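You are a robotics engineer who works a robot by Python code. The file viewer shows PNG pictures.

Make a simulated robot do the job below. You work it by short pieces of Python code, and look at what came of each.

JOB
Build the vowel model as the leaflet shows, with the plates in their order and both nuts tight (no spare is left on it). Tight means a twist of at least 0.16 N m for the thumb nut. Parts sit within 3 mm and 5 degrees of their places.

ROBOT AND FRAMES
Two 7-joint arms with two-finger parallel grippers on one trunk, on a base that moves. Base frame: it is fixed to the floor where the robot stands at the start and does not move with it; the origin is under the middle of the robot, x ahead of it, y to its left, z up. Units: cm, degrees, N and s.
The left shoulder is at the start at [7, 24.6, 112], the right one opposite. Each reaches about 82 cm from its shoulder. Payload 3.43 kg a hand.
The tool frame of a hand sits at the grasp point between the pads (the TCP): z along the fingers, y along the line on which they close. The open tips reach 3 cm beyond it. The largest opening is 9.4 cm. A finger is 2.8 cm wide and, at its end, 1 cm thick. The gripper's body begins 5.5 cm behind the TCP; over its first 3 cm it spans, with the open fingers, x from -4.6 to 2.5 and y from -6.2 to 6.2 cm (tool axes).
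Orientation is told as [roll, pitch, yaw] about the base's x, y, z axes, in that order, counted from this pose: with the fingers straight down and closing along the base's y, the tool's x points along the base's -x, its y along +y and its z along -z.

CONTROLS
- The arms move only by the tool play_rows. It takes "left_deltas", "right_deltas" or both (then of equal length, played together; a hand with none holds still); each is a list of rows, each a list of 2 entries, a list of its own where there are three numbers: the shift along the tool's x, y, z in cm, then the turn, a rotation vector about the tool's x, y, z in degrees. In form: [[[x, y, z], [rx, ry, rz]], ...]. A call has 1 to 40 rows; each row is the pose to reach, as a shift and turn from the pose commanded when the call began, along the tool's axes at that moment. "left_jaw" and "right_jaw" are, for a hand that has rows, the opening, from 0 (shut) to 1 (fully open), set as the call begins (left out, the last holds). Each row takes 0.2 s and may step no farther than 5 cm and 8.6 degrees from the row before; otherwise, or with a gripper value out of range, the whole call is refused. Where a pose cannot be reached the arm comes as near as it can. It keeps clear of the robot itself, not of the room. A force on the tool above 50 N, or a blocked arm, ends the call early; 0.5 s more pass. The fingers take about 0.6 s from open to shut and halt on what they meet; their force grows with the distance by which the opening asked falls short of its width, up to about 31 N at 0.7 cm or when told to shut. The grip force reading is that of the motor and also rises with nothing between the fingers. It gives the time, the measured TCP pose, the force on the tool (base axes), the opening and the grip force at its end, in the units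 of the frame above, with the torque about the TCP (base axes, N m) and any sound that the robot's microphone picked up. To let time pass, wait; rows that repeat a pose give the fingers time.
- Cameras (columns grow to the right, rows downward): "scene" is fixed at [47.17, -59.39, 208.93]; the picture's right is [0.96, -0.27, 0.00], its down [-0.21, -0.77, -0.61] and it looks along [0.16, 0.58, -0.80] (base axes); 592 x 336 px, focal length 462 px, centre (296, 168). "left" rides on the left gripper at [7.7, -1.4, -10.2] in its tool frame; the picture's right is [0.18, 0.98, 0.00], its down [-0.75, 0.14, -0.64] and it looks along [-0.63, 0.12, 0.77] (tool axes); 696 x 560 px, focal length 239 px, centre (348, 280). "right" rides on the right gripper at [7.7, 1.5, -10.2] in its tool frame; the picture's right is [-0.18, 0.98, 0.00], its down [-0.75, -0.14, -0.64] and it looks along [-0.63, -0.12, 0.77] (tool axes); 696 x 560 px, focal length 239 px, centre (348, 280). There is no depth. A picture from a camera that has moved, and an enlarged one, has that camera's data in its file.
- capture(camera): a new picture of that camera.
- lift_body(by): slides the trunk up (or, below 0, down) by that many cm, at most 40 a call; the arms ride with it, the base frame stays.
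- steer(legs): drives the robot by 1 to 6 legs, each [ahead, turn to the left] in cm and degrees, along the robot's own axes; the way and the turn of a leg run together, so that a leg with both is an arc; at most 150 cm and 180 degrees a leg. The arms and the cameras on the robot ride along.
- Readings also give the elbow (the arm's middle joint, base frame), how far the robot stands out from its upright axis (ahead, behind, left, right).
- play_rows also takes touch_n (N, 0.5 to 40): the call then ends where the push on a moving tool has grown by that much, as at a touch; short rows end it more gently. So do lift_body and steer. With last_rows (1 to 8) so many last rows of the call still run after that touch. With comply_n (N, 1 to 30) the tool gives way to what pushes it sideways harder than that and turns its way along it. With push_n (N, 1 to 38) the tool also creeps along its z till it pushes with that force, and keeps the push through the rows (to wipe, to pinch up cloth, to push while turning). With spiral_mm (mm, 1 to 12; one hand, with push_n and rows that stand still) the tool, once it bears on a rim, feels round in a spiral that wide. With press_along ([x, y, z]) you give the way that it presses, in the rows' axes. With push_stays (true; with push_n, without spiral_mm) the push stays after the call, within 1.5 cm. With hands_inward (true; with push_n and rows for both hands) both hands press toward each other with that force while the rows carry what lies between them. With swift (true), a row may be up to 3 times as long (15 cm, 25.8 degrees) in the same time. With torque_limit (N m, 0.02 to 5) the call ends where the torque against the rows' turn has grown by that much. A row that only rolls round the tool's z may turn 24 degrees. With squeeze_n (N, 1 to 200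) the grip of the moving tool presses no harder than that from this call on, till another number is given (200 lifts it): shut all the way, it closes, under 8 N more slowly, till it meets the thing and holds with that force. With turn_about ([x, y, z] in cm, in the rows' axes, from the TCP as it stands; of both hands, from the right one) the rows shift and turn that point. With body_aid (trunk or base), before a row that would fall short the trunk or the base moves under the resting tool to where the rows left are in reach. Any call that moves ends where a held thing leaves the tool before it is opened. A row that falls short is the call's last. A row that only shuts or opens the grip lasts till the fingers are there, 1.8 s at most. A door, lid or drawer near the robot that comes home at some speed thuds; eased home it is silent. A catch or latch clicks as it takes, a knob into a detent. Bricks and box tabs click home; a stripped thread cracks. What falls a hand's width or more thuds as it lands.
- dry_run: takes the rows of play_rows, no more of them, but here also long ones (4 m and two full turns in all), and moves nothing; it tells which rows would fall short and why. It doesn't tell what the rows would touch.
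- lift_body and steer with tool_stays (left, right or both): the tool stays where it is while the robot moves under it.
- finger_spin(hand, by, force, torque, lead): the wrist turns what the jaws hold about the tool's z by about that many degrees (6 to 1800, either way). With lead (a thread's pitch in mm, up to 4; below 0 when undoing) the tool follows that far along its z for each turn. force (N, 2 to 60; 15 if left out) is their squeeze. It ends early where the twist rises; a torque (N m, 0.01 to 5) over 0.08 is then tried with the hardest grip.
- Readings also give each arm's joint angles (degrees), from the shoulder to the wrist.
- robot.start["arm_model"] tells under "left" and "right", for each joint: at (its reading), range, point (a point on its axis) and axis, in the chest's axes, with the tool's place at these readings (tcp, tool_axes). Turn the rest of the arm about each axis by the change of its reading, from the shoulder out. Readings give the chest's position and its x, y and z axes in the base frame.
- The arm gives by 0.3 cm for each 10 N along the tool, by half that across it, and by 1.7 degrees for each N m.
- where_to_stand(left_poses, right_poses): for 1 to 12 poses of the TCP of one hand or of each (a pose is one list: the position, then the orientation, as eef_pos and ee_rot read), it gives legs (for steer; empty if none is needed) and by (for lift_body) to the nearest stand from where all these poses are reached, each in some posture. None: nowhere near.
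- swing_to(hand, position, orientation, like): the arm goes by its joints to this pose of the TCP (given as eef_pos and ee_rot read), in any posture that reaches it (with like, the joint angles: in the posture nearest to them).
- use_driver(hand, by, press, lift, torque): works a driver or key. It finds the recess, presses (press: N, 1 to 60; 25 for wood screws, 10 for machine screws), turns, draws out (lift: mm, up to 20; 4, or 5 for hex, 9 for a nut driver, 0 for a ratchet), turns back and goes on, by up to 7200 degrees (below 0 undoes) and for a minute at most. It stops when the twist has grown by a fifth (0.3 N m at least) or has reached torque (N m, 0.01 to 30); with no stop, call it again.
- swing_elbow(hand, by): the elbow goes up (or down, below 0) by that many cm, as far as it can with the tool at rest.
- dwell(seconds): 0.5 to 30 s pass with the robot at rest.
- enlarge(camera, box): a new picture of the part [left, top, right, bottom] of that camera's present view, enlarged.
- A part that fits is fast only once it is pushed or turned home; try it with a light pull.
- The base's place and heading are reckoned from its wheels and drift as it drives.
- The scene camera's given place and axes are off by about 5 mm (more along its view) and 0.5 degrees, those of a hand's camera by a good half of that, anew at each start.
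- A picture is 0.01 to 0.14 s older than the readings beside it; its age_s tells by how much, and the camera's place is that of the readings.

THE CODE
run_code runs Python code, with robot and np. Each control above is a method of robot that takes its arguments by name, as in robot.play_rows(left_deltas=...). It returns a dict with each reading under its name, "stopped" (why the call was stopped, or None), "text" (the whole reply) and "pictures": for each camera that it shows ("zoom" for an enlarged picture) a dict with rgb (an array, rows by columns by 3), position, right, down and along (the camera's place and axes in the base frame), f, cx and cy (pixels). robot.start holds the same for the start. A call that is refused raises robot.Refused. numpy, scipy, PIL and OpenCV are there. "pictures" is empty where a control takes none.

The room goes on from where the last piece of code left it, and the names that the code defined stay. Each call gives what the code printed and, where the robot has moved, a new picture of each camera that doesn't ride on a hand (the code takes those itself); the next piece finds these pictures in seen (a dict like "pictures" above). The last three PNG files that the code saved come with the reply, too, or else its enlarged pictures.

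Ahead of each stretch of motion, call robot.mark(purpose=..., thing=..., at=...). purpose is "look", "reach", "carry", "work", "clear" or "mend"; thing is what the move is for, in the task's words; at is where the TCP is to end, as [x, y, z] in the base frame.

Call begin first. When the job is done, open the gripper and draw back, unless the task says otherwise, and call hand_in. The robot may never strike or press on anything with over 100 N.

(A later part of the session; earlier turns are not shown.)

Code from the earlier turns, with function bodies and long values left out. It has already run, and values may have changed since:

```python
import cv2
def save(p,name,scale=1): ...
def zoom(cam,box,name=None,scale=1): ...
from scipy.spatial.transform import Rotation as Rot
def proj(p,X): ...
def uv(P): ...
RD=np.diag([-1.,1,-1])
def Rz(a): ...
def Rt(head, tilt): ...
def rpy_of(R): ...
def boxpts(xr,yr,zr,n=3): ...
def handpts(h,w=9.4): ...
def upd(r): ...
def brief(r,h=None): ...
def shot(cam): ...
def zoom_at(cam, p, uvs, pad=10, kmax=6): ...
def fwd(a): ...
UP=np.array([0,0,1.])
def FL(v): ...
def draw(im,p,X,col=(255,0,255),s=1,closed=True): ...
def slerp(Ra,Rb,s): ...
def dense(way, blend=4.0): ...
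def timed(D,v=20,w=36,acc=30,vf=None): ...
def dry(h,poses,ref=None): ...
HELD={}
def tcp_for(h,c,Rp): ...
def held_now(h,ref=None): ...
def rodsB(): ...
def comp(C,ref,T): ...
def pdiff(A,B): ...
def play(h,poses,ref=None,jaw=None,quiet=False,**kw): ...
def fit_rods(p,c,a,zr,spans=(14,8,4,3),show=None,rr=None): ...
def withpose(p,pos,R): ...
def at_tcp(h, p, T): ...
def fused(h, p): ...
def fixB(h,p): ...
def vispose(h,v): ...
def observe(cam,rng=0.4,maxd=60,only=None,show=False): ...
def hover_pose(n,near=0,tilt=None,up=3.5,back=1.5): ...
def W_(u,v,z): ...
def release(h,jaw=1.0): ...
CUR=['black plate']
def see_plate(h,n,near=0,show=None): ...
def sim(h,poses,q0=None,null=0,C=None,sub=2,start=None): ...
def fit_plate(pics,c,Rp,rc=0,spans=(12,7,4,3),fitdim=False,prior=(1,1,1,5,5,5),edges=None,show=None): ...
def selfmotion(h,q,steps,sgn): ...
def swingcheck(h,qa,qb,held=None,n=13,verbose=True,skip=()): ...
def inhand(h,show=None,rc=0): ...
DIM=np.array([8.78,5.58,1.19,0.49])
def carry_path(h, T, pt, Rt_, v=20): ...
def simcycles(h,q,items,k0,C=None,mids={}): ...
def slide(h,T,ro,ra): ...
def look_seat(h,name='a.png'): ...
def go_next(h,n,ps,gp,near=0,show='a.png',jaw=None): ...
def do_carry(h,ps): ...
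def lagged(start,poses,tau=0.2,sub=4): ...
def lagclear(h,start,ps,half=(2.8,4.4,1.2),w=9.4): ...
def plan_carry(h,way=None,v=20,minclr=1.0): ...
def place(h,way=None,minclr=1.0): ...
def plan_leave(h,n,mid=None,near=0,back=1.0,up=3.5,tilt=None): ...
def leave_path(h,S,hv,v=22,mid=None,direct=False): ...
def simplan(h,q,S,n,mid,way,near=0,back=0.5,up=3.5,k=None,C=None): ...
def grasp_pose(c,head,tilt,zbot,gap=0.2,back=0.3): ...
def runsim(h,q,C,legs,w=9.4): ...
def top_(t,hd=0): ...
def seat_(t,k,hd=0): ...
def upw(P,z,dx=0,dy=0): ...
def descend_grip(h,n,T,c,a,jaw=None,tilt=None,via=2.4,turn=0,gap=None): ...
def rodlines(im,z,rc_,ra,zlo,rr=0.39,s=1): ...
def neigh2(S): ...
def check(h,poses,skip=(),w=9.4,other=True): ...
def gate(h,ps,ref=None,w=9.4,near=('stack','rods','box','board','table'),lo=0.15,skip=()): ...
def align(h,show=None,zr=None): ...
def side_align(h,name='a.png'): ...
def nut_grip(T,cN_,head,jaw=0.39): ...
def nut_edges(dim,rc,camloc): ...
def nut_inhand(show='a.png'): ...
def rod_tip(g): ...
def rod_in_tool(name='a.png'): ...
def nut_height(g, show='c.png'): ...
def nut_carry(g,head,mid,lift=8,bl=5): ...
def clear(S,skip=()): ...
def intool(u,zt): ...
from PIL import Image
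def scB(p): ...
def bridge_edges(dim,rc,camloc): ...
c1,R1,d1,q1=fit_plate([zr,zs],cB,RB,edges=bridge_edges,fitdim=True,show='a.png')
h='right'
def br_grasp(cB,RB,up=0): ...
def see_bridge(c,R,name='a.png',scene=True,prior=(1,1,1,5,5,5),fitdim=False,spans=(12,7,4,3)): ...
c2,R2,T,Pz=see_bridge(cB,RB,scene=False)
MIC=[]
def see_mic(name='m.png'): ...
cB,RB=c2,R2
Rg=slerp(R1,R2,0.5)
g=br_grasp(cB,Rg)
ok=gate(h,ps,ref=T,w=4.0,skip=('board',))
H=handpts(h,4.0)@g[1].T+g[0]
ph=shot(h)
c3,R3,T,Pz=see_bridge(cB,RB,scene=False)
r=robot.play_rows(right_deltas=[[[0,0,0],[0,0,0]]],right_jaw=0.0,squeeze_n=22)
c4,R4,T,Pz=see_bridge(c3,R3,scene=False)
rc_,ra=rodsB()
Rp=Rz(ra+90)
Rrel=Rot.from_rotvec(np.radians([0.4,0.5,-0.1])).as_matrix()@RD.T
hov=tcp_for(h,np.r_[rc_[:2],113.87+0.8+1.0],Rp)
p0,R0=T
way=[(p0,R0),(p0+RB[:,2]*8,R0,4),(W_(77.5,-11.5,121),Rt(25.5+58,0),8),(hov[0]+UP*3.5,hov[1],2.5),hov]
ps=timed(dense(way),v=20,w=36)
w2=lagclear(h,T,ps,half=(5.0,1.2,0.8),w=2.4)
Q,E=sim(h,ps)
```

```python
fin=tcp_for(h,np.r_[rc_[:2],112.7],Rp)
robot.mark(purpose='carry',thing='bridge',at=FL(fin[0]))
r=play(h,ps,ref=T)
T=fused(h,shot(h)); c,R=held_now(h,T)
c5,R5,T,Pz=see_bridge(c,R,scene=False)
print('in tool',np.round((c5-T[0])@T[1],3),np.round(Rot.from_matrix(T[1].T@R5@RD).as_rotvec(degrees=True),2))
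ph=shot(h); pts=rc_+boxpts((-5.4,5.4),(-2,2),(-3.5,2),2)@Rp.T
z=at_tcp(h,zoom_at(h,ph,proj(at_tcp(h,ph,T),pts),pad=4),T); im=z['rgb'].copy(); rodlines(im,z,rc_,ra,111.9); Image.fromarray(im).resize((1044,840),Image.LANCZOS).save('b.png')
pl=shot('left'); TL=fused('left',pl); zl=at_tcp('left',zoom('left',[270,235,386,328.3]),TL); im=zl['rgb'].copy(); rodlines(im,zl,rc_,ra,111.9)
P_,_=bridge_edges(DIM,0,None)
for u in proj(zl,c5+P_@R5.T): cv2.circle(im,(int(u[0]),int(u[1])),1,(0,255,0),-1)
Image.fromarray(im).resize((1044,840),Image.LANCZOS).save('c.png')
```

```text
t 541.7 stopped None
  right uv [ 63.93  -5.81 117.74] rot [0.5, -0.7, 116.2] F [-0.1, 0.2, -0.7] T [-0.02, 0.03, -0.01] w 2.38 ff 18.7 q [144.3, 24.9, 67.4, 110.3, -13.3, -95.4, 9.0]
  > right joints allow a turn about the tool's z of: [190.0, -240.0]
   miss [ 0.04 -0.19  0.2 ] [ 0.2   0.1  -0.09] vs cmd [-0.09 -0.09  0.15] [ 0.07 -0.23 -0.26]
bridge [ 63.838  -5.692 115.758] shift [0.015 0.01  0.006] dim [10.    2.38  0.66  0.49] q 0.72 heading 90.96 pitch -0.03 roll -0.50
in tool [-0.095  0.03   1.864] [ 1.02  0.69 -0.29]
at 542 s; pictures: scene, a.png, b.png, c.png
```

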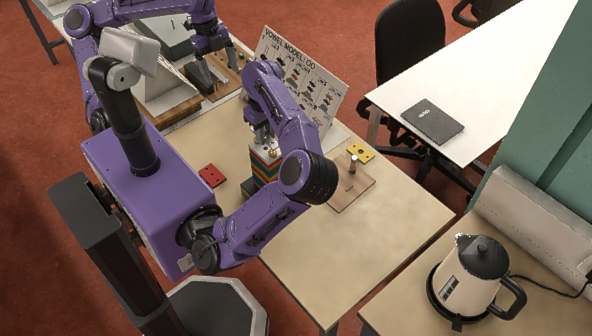

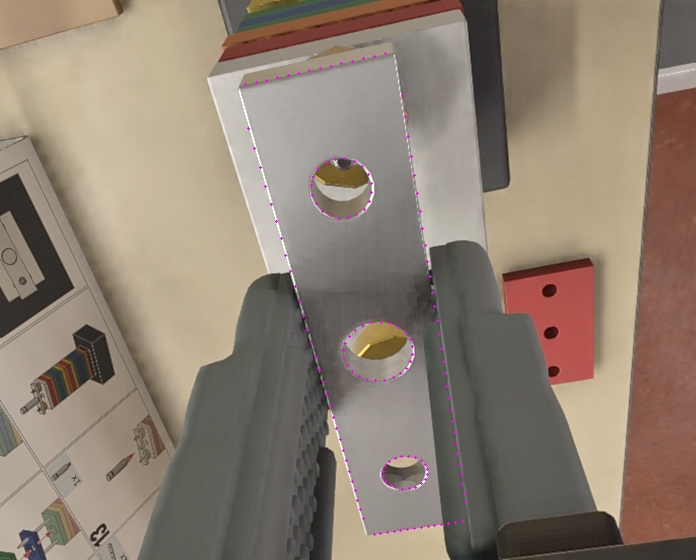

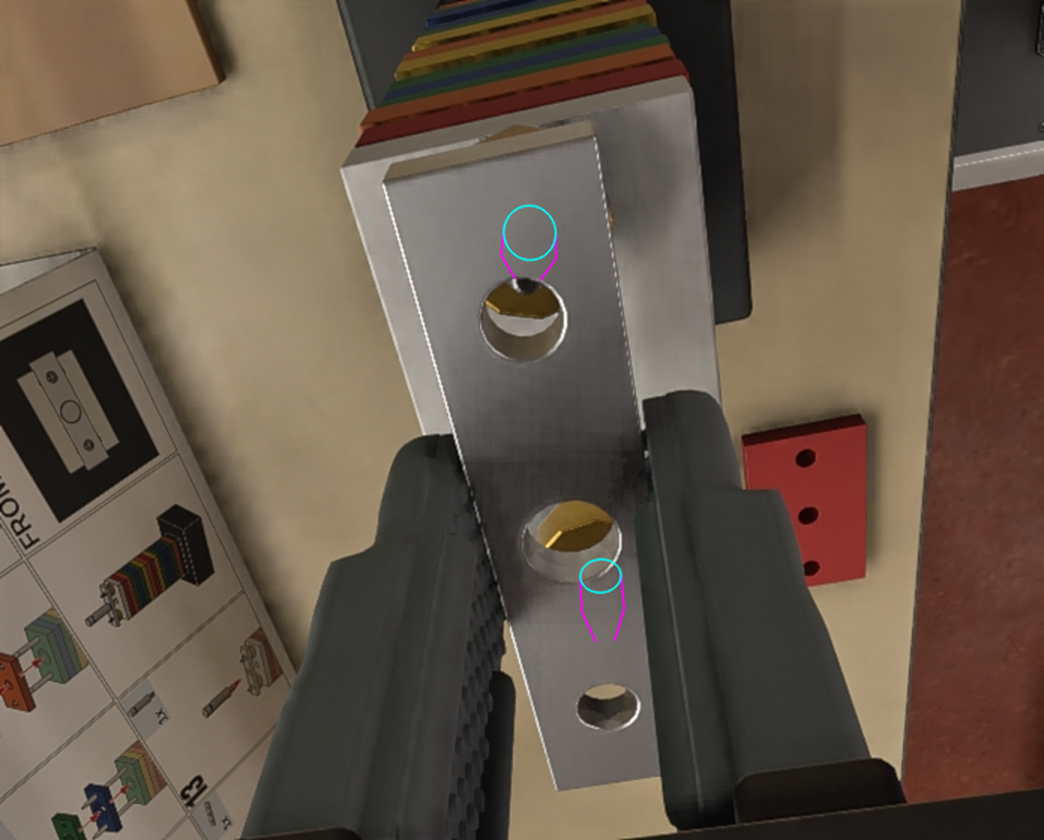

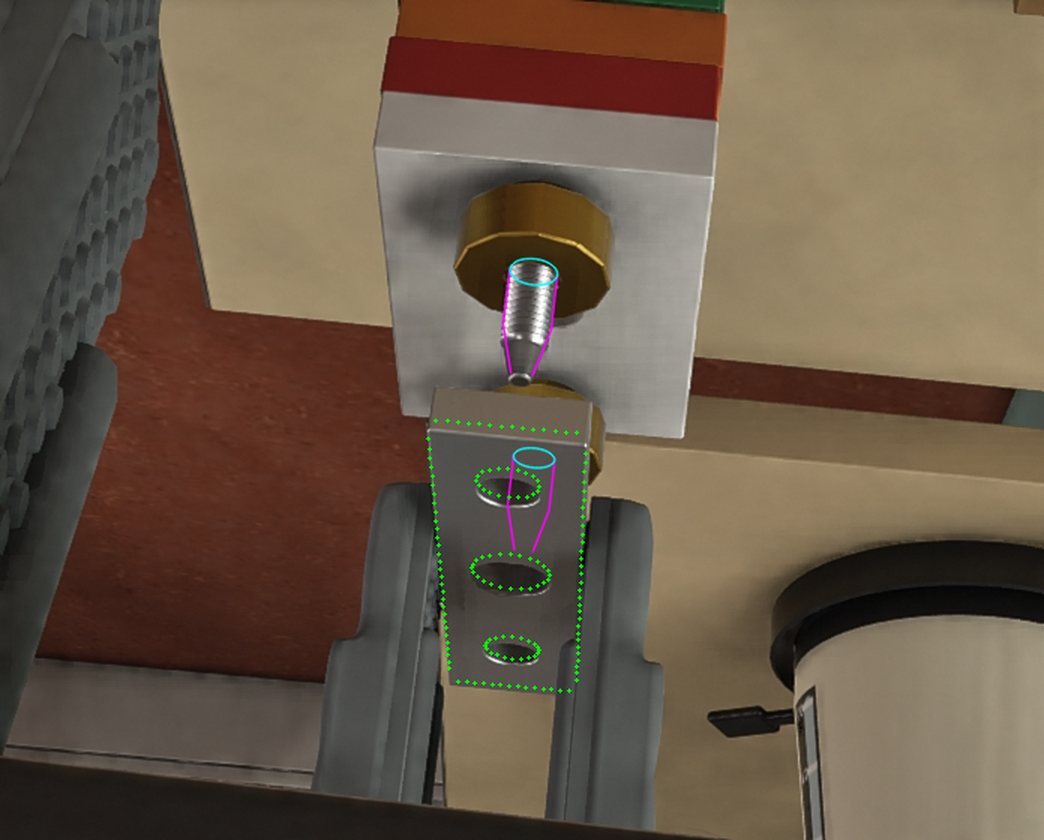

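```python
c6,R6,d6,q6=fit_plate([Pz[0],zl],c5,R5,edges=bridge_edges,show='a.png'); print(uv(c6),q6,np.degrees(np.arctan2(R6[1,0],R6[0,0]))-25.5,np.degrees(np.arcsin(R6[2,:2])))
cm=(c5+c6)/2; Rm=slerp(R5,R6,0.5)
HELD[h]=((cm-T[0])@T[1],T[1].T@Rm)
a1=tcp_for(h,np.r_[rc_[:2],115.1],Rp); a2=tcp_for(h,np.r_[rc_[:2],112.7-0.25],Rp)
ps=[a1]+[(a1[0]+(a2[0]-a1[0])*s,a2[1]) for s in np.linspace(0,1,9)[1:]]
print([uv(p).round(2) for p,_ in ps])
r=play(h,ps,ref=T,touch_n=4)
T=fused(h,shot(h)); c,R=held_now(h,T); print('held at',uv(c))
c7,R7,T,Pz=see_bridge(c,R,scene=False,name='b.png')
zl=at_tcp('left',zoom('left',[270,235,386,328.3]),TL); save(zl,'c.png',1.5)
```

```text
[ 63.835  -5.731 115.879] 0.5723684210526315 90.90204232201962 [0.466 0.078]
[array([ 63.91,  -5.61, 116.9 ]), array([ 63.91,  -5.61, 116.57]), array([ 63.91,  -5.61, 116.24]), array([ 63.91,  -5.61, 115.91]), array([ 63.91,  -5.61, 115.58]), array([ 63.91,  -5.61, 115.25]), array([ 63.91,  -5.61, 114.91]), array([ 63.91,  -5.61, 114.58]), array([ 63.91,  -5.61, 114.25])]
t 544.4 stopped stopped in row 9 (right hand): the force on the tool changed by as much as was asked; the commanded pose now lies on the row's line, as far along as the tool got
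  right uv [ 64.21  -5.53 114.69] rot [0.9, -0.4, 116.7] F [-0.2, 0.7, -0.2] T [-0.02, 0.0, -0.01] w 2.38 ff 18.1 q [141.2, 24.1, 66.6, 112.4, -18.0, -91.4, 8.7]
  > right joints allow a turn about the tool's z of: [190.0, -240.0]
  > stopped in row 9 (right hand): the force on the tool changed by as much as was asked; the commanded pose now lies on the row's line, as far along as the tool got
   miss [0.31 0.08 0.44] [-0.04  0.17  0.57] vs cmd [0. 0. 0.] [ 0. -0. -0.]
held at [ 64.025  -5.402 112.856]
bridge [ 64.022  -5.575 113.026] shift [-0.173  0.008  0.17 ] dim [10.    2.38  0.66  0.49] q 0.59 heading 91.63 pitch -0.36 roll 3.71
at 544 s; pictures: scene, a.png, b.png, c.png
```

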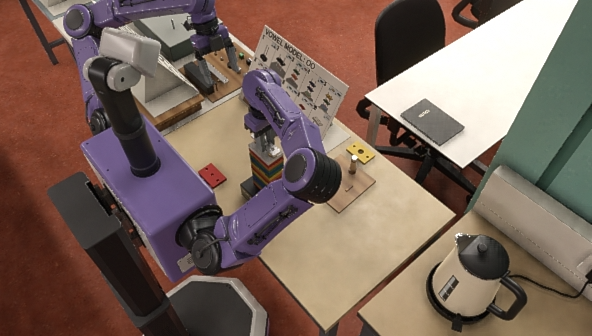

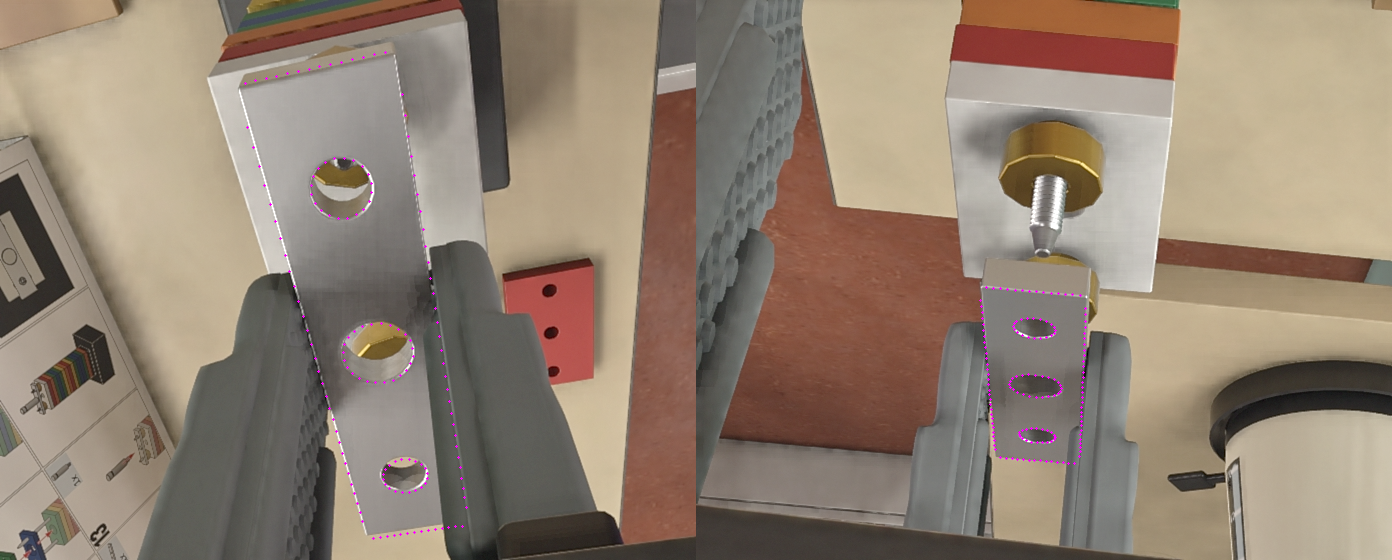

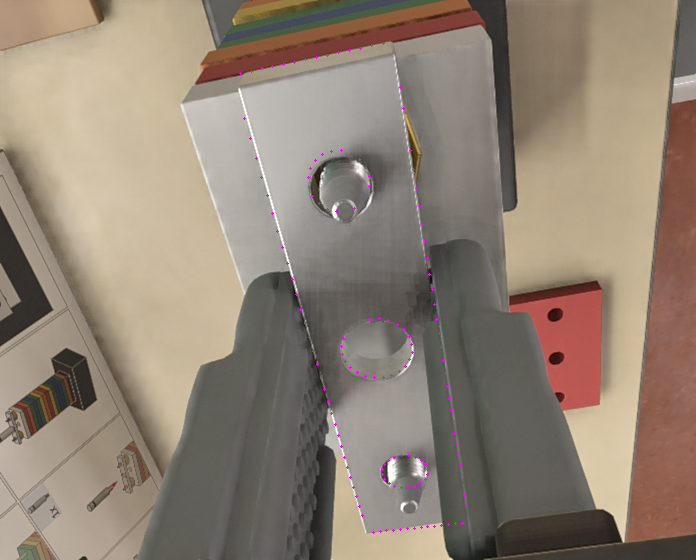

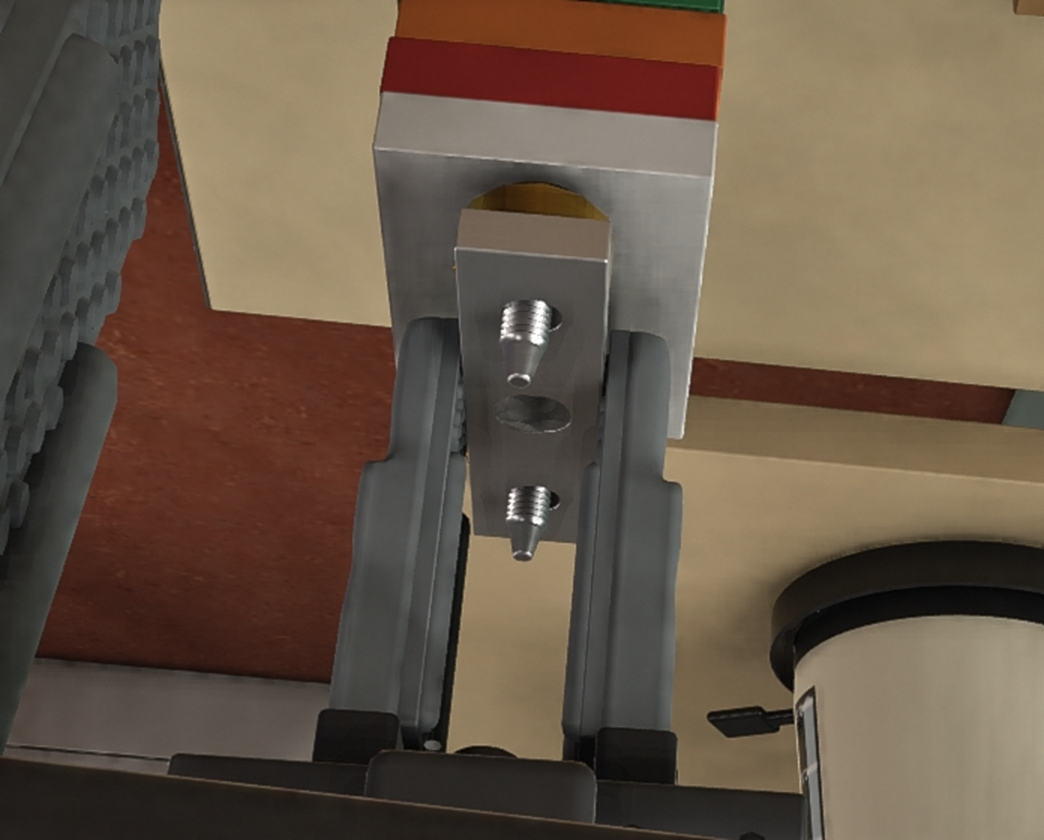

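```python
c,R=held_now(h,T)
c8,R8,d8,q8=fit_plate([zl],c,Rz(ra+90),edges=bridge_edges,prior=(0.05,0.3,0.3,1,1,1),show='a.png'); print(uv(c8),q8,np.degrees(np.arctan2(R8[1,0],R8[0,0]))-25.5,np.degrees(np.arcsin(R8[2,:2])))
c9,R9,d9,q9=fit_plate([zl,Pz[0]],c,Rz(ra+90),edges=bridge_edges,spans=(7,4,3),prior=(0.3,0.3,0.3,1,1,1),show='b.png'); print(uv(c9),q9,np.degrees(np.arctan2(R9[1,0],R9[0,0]))-25.5,np.degrees(np.arcsin(R9[2,:2])))
r=robot.dwell(seconds=0.5) if False else None
s=shot('scene'); z=zoom_at('scene',s,proj(scB(s),rc_+boxpts((-5,5),(-5,5),(-5,1),2)),pad=2); save(z,'c.png',1.5)
```

```text
[ 63.922  -5.37  112.855] 0.6776315789473685 91.07213390509409 [0.442 0.17 ]
[ 64.005  -5.385 112.852] 0.48026315789473684 91.84889705752796 [ 0.357 -0.461]
at 544 s; pictures: a.png, b.png, c.png
```

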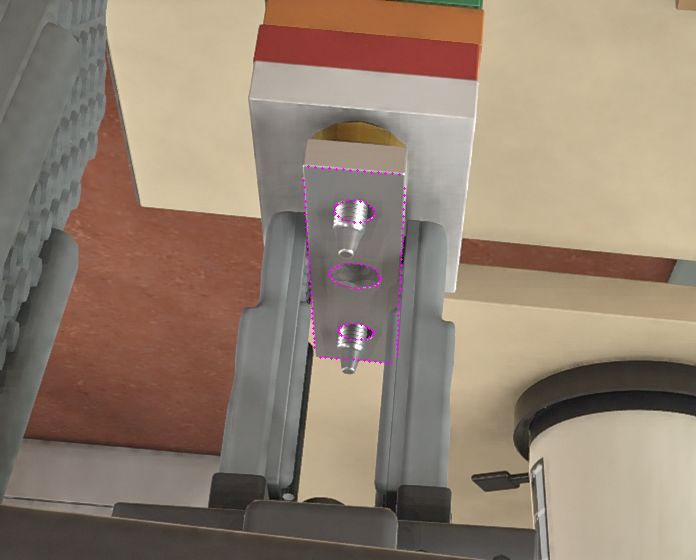

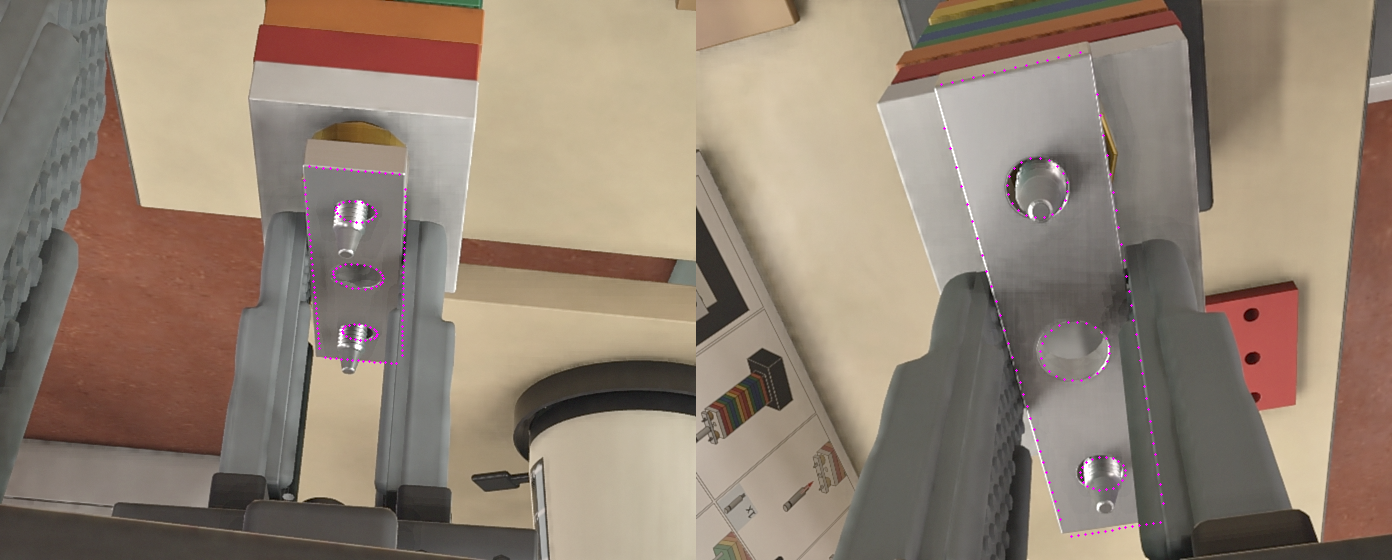

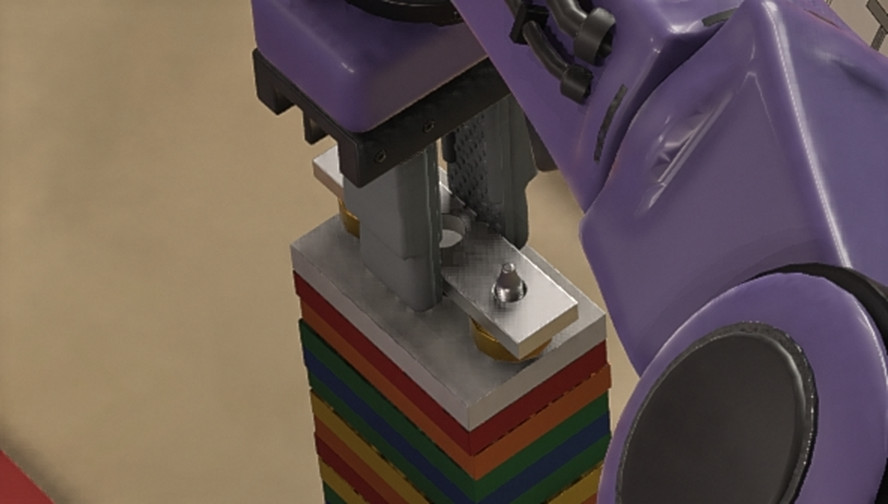

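```python
MIC=[]
zm=see_mic('m.png')
s=shot('scene'); pts=W_(91.3,-15.5,90)+boxpts((-1.6,1.6),(-1.6,1.6),(-4.2,4),2); zsm=scB(zoom_at('scene',s,proj(scB(s),pts),pad=3))
def ring(c,R,r,z,n=40):
    th=np.linspace(0,2*np.pi,n); return c+np.c_[r*np.cos(th),r*np.sin(th),z+0*th]@R.T
ims=[]
for z in (zm,zsm):
    im=z['rgb'].copy(); c=W_(91.3,-15.5,93.55)
    draw(im,z,ring(c,np.eye(3),0.85,0)); draw(im,z,ring(c,np.eye(3),0.85,-5.85),(0,255,255)); draw(im,z,ring(c,np.eye(3),1.25,-5.85),(0,255,255))
    ims.append(cv2.resize(im,(int(im.shape[1]*700/im.shape[0]),700),interpolation=cv2.INTER_CUBIC))
Image.fromarray(ims[0]).save('a.png'); Image.fromarray(ims[1]).save('b.png')
```

```text
at 544 s; pictures: m.png, a.png, b.png
```

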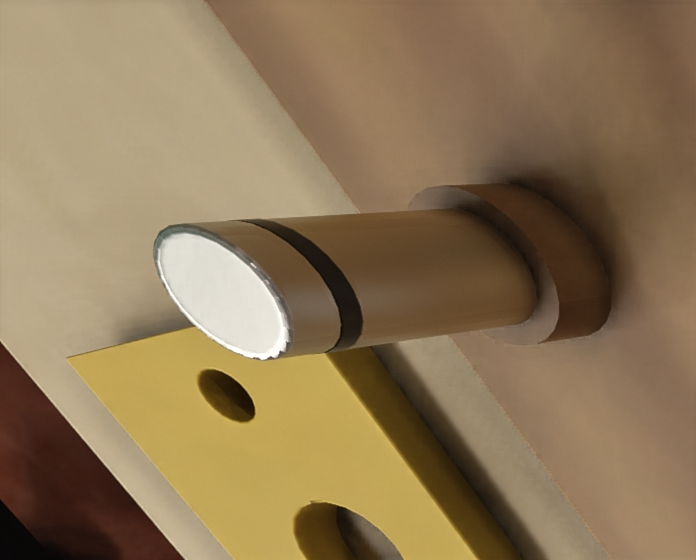

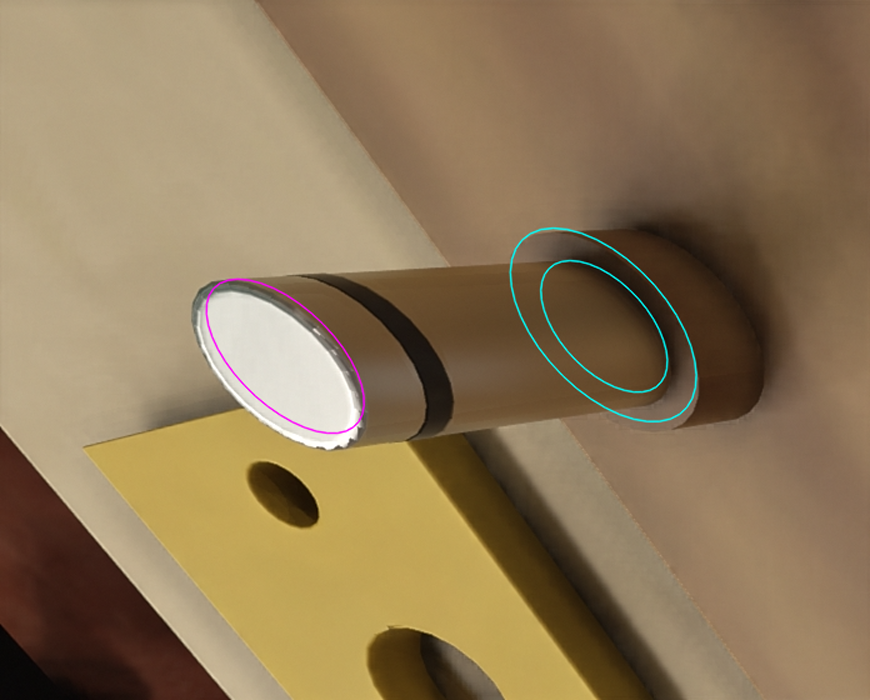

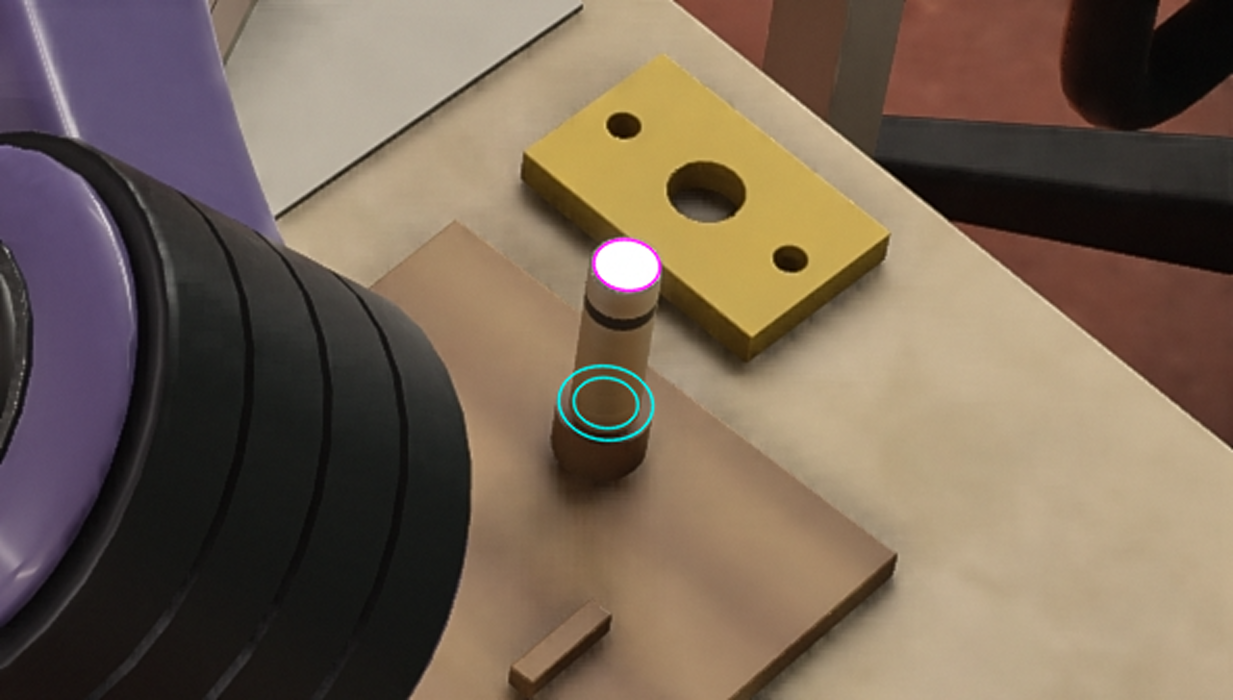

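```python
MD=np.array([0.9,6.0,1.25,1.6])  # radius, body length, ring top, ring bottom
def mk_mic(zs=(0.1,5.6),top=True,rings=True,bottom=True):
    def e(dim,rc,camloc):
        r,L,z1,z2=dim-DIM+MD; E=[]; a0=np.arctan2(camloc[1],camloc[0]); dl=np.arccos(min(0.9/np.hypot(*camloc[:2]),1))
        def arc(r,z,t0,t1,n):
            th=np.linspace(t0,t1,n); E.append((np.c_[r*np.cos(th),r*np.sin(th),z+0*th],np.c_[-np.sin(th),np.cos(th),0*th]))
        if top: arc(r,-0.03,a0+dl*1.05,a0+2*np.pi-dl*1.05,24)
        if rings:
            for z in (z1,z2): arc(r,-z,a0-dl*0.85,a0+dl*0.85,14)
        if bottom: arc(r,-L,a0-dl*0.85,a0+dl*0.85,16)
        for g in (1,-1):
            t=a0+g*dl; zz=-np.linspace(zs[0],zs[1],30); E.append((np.c_[r*np.cos(t)+0*zz,r*np.sin(t)+0*zz,zz],np.tile([0,0,1.],(30,1))))
        return np.vstack([x[0] for x in E]),np.vstack([x[1] for x in E])
    return e
cM,RM,dM,qM=fit_plate([zm,zsm],W_(91.4,-15.45,93.65),np.eye(3),edges=mk_mic(),fitdim=True,prior=(1,1,1,1,1,0.1),show='a.png',spans=(9,6,4,3))
print(uv(cM),dM-DIM+MD,qM,np.degrees(RM[:2,2]))
```

```text
[ 91.353 -15.415  93.679] [0.942 5.905 1.005 1.483] 0.671875 [-0.18  -0.038]
at 544 s; pictures: a.png
```

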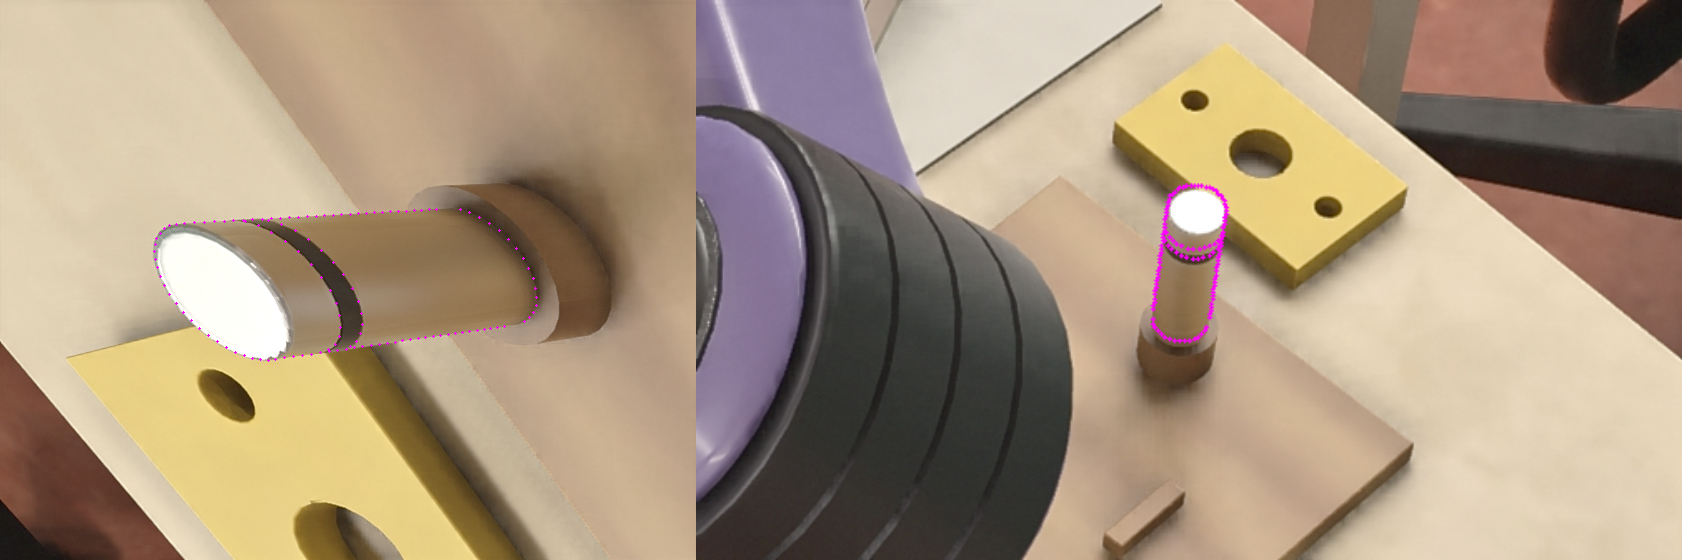

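```python
MD=np.array([0.93,5.92,1.02,1.48])
T=fused(h,shot(h)); p0,R0=T
HB=HELD.pop(h)
def mic_reach(hd):
    Rg=Rt(25.5+hd,0); g=np.r_[cM[:2],cM[2]-0.7]; hv=g+UP*5.2
    way=[(p0,R0),(p0+UP*6.5,R0,2.5),(W_(84,-14,119),Rt(25.5+hd+8,0),10),(hv+UP*5,Rg,4),(hv,Rg)]
    return timed(dense(way),v=20,w=36),(g,Rg)
def mic_carry(g,hd2):
    R2_=Rt(25.5+hd2,0); hv=np.r_[rc_[:2],112.7+5.92-0.7+1.7+1.5]
    way=[g,(g[0]+UP*9,g[1],5),(W_(80,-12,125),slerp(g[1],R2_,0.6),10),(hv+UP*3.5,R2_,3),(hv,R2_)]
    return timed(dense(way),v=20,w=36)
for hd in (30,45,60):
    ps,g=mic_reach(hd); print(hd); check(h,ps,w=4.0); print(lagclear(h,ps[2],ps[3:],w=4.0))
    allp=ps+timed(dense([ps[-1],g]),v=8)+mic_carry(g,hd)
    Q,E=sim(h,allp); print(np.round(Q[[len(ps),len(ps)+5,-1]]),E.max(),Q[:,5].max(),Q[:,5].min(),Q[:,3].max()); check(h,allp,w=4.0,skip=('mic',))
HELD[h]=HB
```

```text
30
  check right 17 rows {'stack': 1.7, 'mic': 1.9, 'rods': 2.1, 'leaflet': 7.0, 'board': 7.6} other arm 15.1 margin 24 err 0.01
{'mic': 2.0, 'rods': 3.6, 'stack': 6.4, 'leaflet': 7.0, 'board': 7.8}
[[110.   8.  42.  54. -21. -83.  23.]
 [105.   7.  41.  52. -24. -78.  21.]
 [161.  16.  55. 106.   2. -92.  56.]] 0.006356810076220957 -77.68557868242901 -106.14398827864602 112.4
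  check right 39 rows {'stack': 1.7, 'rods': 2.1, 'board': 2.4, 'table': 5.0, 'leaflet': 6.3} other arm 14.8 margin 8 err 0.01
45
  check right 16 rows {'stack': 1.7, 'mic': 1.9, 'rods': 2.1, 'leaflet': 7.2, 'board': 7.6} other arm 15.1 margin 25 err 0.01
{'mic': 2.0, 'rods': 3.4, 'stack': 6.1, 'leaflet': 7.3, 'board': 7.8}
[[109.   9.  46.  54. -25. -85.  10.]
 [103.   8.  45.  52. -28. -80.   8.]
 [157.  19.  58. 106.  -1. -94.  45.]] 0.0060560942838882165 -79.50017849608327 -108.21423329642273 112.4
  check right 38 rows {'stack': 1.7, 'rods': 2.1, 'board': 2.4, 'table': 5.0, 'leaflet': 6.8} other arm 15.0 margin 12 err 0.01
60
  check right 16 rows {'stack': 1.7, 'mic': 1.9, 'rods': 2.1, 'leaflet': 7.5, 'board': 7.6} other arm 15.1 margin 25 err 0.01
{'mic': 2.0, 'rods': 3.4, 'stack': 6.1, 'leaflet': 7.6, 'board': 7.8}
[[107.  11.  51.  54. -29. -87.  -3.]
 [102.  10.  49.  52. -32. -81.  -5.]
 [154.  20.  62. 106.  -3. -97.  33.]] 0.0060193116305756605 -81.4690652422979 -110.46293270744405 112.4
  check right 38 rows {'stack': 1.7, 'rods': 2.1, 'board': 2.4, 'table': 5.0, 'leaflet': 6.7} other arm 14.9 margin 15 err 0.01
at 544 s; pictures: none, as the robot has not moved
```

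```python
release(h,4.0/9.4)
T=fused(h,shot(h)); p0,R0=T
ps,gM=mic_reach(45)
assert gate(h,ps,ref=T,w=4.0,near=('stack','rods','box','board','table','mic'))
CUR[0]='microphone'
robot.mark(purpose='reach',thing='microphone',at=FL(gM[0]))
r=play(h,ps,ref=T)
def see_mic2(c,R,name='a.png',edges=None,extra=(),prior=(1,1,1,1,1,0.1),fitdim=False,spans=(12,7,4,3),zl=-6.2):
    ph=shot(h); T=fused(h,ph); pts=c+boxpts((-1.4,1.4),(-1.4,1.4),(zl,0.2),2)@R.T
    P=[at_tcp(h,zoom_at(h,ph,proj(at_tcp(h,ph,T),pts),pad=6),T)]+list(extra)
    c1,R1,d1,q1=fit_plate(P,c,R,edges=edges or mk_mic(),fitdim=fitdim,show=name,prior=prior,spans=spans)
    print('mic',uv(c1),'shift',np.round(c1-c,3),'dim',d1-DIM+MD,'q',round(q1,2),'lean',np.round(np.degrees(R1[:2,2]),2),'in tool',np.round((c1-T[0])@T[1],3),np.round(np.degrees(R1[:,2]@T[1])[:2],2))
    return c1,R1,T,P
cM2,RM2,T,Pm=see_mic2(cM,np.eye(3))
zl=at_tcp('left',zoom('left',[270,235,386,328.3]),TL)
cBr,RBr,d8,q8=fit_plate([zl],np.r_[rc_[:2],112.72],Rz(ra+90),edges=bridge_edges,prior=(0.1,0.3,0.1,0.5,0.5,1),show='b.png'); print(uv(cBr),q8,np.degrees(np.arctan2(RBr[1,0],RBr[0,0]))-25.5,np.degrees(np.arcsin(RBr[2,:2])))
```

```text
released 3.95 [-0.1, 0.5, -0.4] None
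  check right 16 rows {'stack': 1.7, 'mic': 1.9, 'rods': 2.1, 'leaflet': 7.2, 'board': 7.6} other arm 15.1 margin 25 err 0.01
  lagged {'stack': 1.1, 'mic': 2.0, 'rods': 2.0, 'leaflet': 7.3, 'board': 7.8}
  gate True every row is in reach
t 548.5 stopped None
  right uv [ 91.43 -15.58  98.21] rot [0.0, -0.3, 70.4] F [0.0, 0.0, -0.5] T [0.0, 0.01, 0.02] w 3.95 ff 0.0 q [109.7, 9.7, 44.6, 55.6, -24.1, -83.3, 9.5]
  > right joints allow a turn about the tool's z of: [190.0, -200.0]
   miss [ 0.08 -0.16  0.03] [ 0.21 -0.21 -0.1 ] vs cmd [-0.04 -0.1  -0.02] [ 0.15 -0.18 -0.07]
mic [ 91.318 -15.441  93.735] shift [-0.021 -0.038  0.056] dim [0.93 5.92 1.02 1.48] q 0.84 lean [-0.11 -0.28] in tool [0.004 0.095 4.379] [0.01 0.04]
[ 63.888  -5.81  112.606] 0.8223684210526315 91.13875013391699 [ 0.034 -0.105]
at 549 s; pictures: scene, a.png, b.png
```

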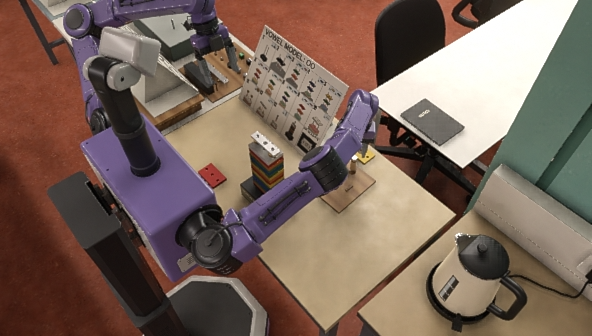

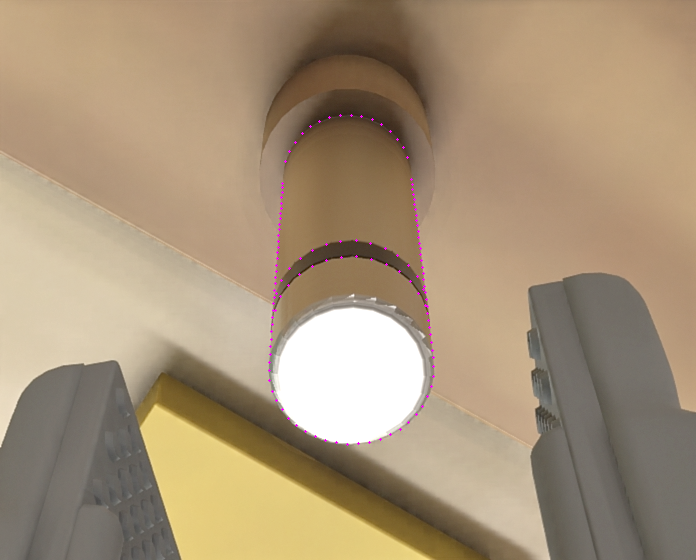

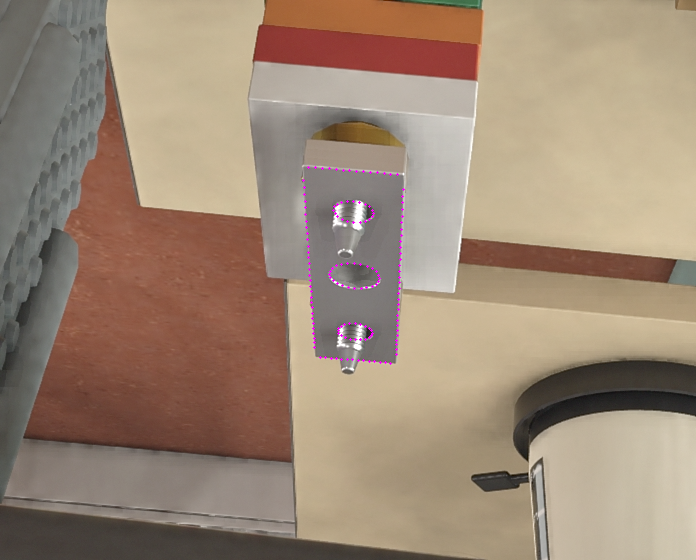

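```python
cM=cM2; g=(np.r_[cM[:2],cM[2]-0.7],gM[1])
ps=timed(dense([T,g]),v=8,acc=15)
assert gate(h,ps,ref=T,w=4.0,near=('board','table','mic'))
r=play(h,ps,ref=T,touch_n=8)
cM3,RM3,T,Pm=see_mic2(cM,np.eye(3))
save(shot(h),'r.png',1)
```

```text
check right 6 rows {'mic': 1.1, 'board': 2.5, 'table': 5.1, 'leaflet': 6.8} other arm 28.6 margin 31 err 0.0
  lagged {'mic': 1.1, 'board': 2.6, 'leaflet': 6.9}
  gate True every row is in reach
t 551.1 stopped None
  right uv [ 91.14 -15.51  93.15] rot [-0.1, 0.2, 70.4] F [-0.5, 0.4, 0.3] T [0.01, -0.01, 0.0] w 3.95 ff 0.1 q [104.4, 8.7, 44.1, 54.0, -27.5, -78.9, 8.1]
  > right joints allow a turn about the tool's z of: [190.0, -190.0]
   miss [-0.18 -0.07  0.12] [-0.21  0.07 -0.1 ] vs cmd [-0.26 -0.1  -0.  ] [-0.04 -0.09 -0.12]
mic [ 91.173 -15.471  93.686] shift [-0.118 -0.09  -0.049] dim [0.93 5.92 1.02 1.48] q 0.92 lean [-0.18 -0.33] in tool [-0.059 -0.018 -0.609] [0.57 0.03]
at 551 s; pictures: scene, a.png, r.png
```

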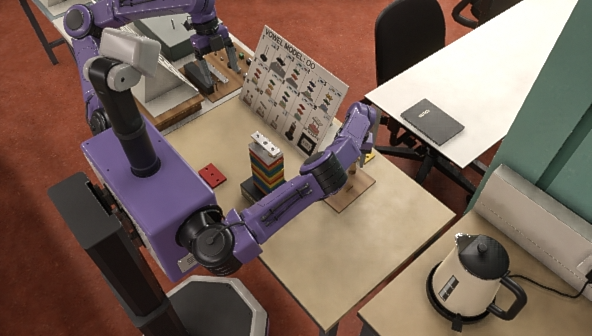

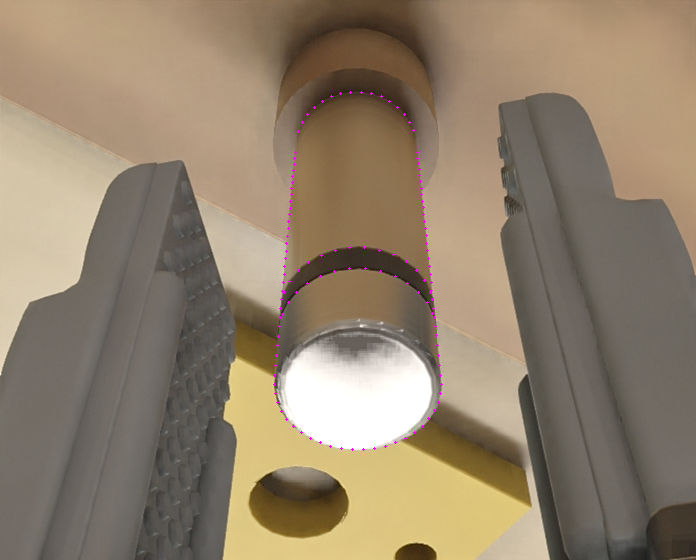

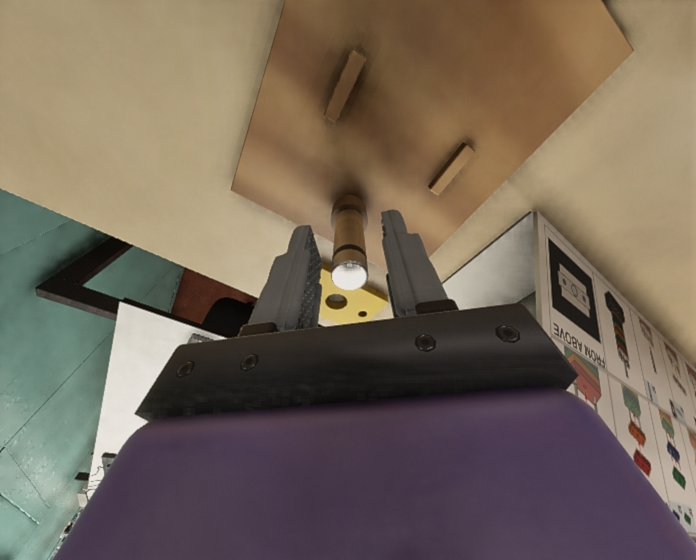

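```python
r=robot.play_rows(right_deltas=[[[0,0,0],[0,0,0]]],right_jaw=0.0,squeeze_n=20); upd(r); brief(r,h)
cM4,RM4,T,Pm=see_mic2(cM3,np.eye(3))
HELD[h]=((cM4-T[0])@T[1],T[1].T@RM4)
HOLE=np.r_[(rc_+fwd(25.5)*0.05)[:2],112.7]
Rg=Rt(25.5+45,0); hv=HOLE+UP*(1.8+0.8+5.92-0.61)
p0,R0=T
way=[T,(p0+UP*10,R0,5),(W_(81,-12.5,124),Rg,10),(hv+UP*3.5,Rg,3),(hv,Rg)]
ps=timed(dense(way),v=20,w=36,vf=lambda p: 4+max(0,np.linalg.norm(p-p0)-1.8)*6)
for p,R in ps: print(uv(p).round(1),np.round(rpy_of(R),0))
check(h,ps,w=1.9,skip=('mic',)); print(lagclear(h,T,ps,half=(0.95,0.95,7.8),w=1.9)); dry(h,ps,T);
```

```text
t 552.5 stopped None
  right uv [ 91.19 -15.57  93.06] rot [-0.1, 0.2, 70.4] F [-0.9, -0.3, 1.5] T [-0.03, -0.01, -0.04] w 1.82 ff 17.3 q [104.2, 8.6, 44.1, 53.6, -27.4, -79.0, 8.0]
  > right joints allow a turn about the tool's z of: [190.0, -190.0]
mic [ 91.241 -15.456  93.583] shift [ 0.056  0.043 -0.102] dim [0.93 5.92 1.02 1.48] q 0.65 lean [ 0.14 -0.15] in tool [-0.108 -0.017 -0.581] [ 0.32 -0.2 ]
[ 91.2 -15.5  93.5] [-0.  0. 70.]
[ 91.2 -15.5  94.3] [-0.  0. 70.]
[ 91.2 -15.5  95.2] [-0.  0. 70.]
[ 91.2 -15.5  97.1] [-0.  0. 70.]
[ 91.  -15.5 100.1] [-0.  0. 70.]
[ 90.3 -15.3 104. ] [-0.  0. 70.]
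[ 88.9 -14.8 107.7] [-0.  0. 70.]
[ 87.2 -14.3 111.3] [-0.  0. 70.]
[ 85.4 -13.8 114.8] [-0.  0. 70.]
[ 83.5 -13.2 118.2] [-0.  0. 70.]
[ 80.8 -12.3 121.1] [-0.  0. 70.]
[ 77.6 -11.1 123.1] [-0.  0. 70.]
[ 74.   -9.6 124. ] [-0.  0. 70.]
[ 70.3  -8.1 124.1] [ 0.  0. 70.]
[ 66.7  -6.7 124.1] [ 0.  0. 70.]
[ 64.3  -5.7 122.9] [ 0.  0. 70.]
[ 63.9  -5.5 121.2] [ 0.  0. 70.]
[ 63.9  -5.5 120.6] [ 0.  0. 70.]
  check right 18 rows {'board': 3.0, 'rods': 3.8, 'table': 5.6, 'leaflet': 6.9, 'stack': 7.1} other arm 14.9 margin 11 err 0.01
{'board': -1.3, 'mic': -1.2, 'rods': 1.5, 'stack': 3.0, 'leaflet': 6.9}
  dry: every row is in reach
at 553 s; pictures: scene, a.png
```

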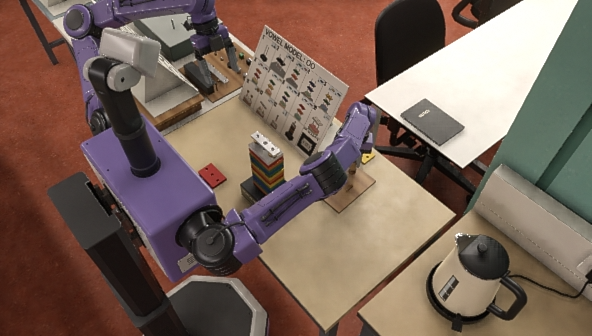

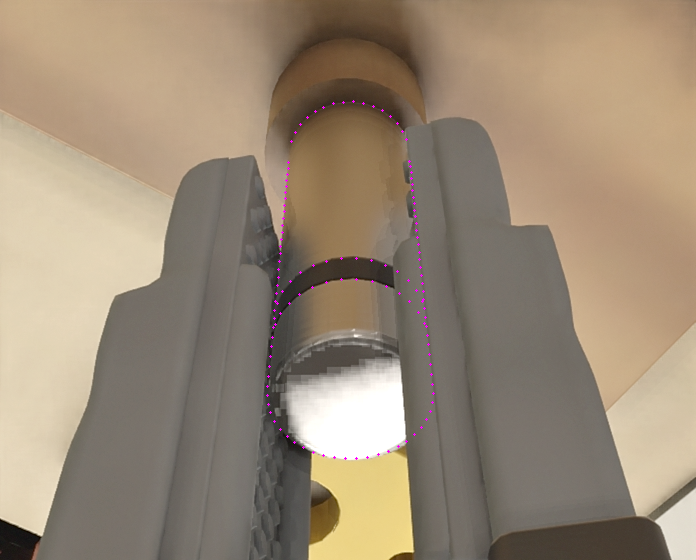

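```python
robot.mark(purpose='carry',thing='microphone',at=FL(HOLE+UP*(5.92-0.6)))
r=play(h,ps,ref=T)
T=fused(h,shot(h)); c,R=held_now(h,T)
cM5,RM5,T,Pm=see_mic2(c,R,zl=-10)
pl=shot('left'); zl=at_tcp('left',zoom_at('left',pl,proj(at_tcp('left',pl,TL),HOLE+boxpts((-3,3),(-4,4),(-1,7),2)),pad=2),TL)
im=zl['rgb'].copy(); draw(im,zl,ring(cM5,RM5,0.91,-5.92),(0,255,255)); draw(im,zl,ring(HOLE,np.eye(3),0.66,0)); Image.fromarray(im).resize((1044,840),Image.LANCZOS).save('b.png')
s=shot('scene'); zs=scB(zoom_at('scene',s,proj(scB(s),HOLE+boxpts((-4,4),(-4,4),(-3,7),2)),pad=2)); save(zs,'c.png',1.5)
```

```text
t 556.6 stopped None
  right uv [ 64.06  -5.55 120.68] rot [0.2, -0.1, 70.4] F [1.1, 0.5, -0.1] T [0.0, 0.03, -0.02] w 1.82 ff 17.6 q [154.3, 20.2, 60.7, 106.2, -3.8, -95.3, 47.6]
  > right joints allow a turn about the tool's z of: [140.0, -290.0]
   miss [ 0.16 -0.02  0.07] [ 0.21  0.07 -0.1 ] vs cmd [-0.07 -0.06 -0.09] [ 0.2   0.06 -0.24]
mic [ 64.052  -5.469 121.199] shift [0.002 0.008 0.001] dim [0.93 5.92 1.02 1.48] q 0.71 lean [ 0.16 -0.42] in tool [-0.116 -0.016 -0.582] [ 0.34 -0.12]
at 557 s; pictures: scene, a.png, b.png, c.png
```

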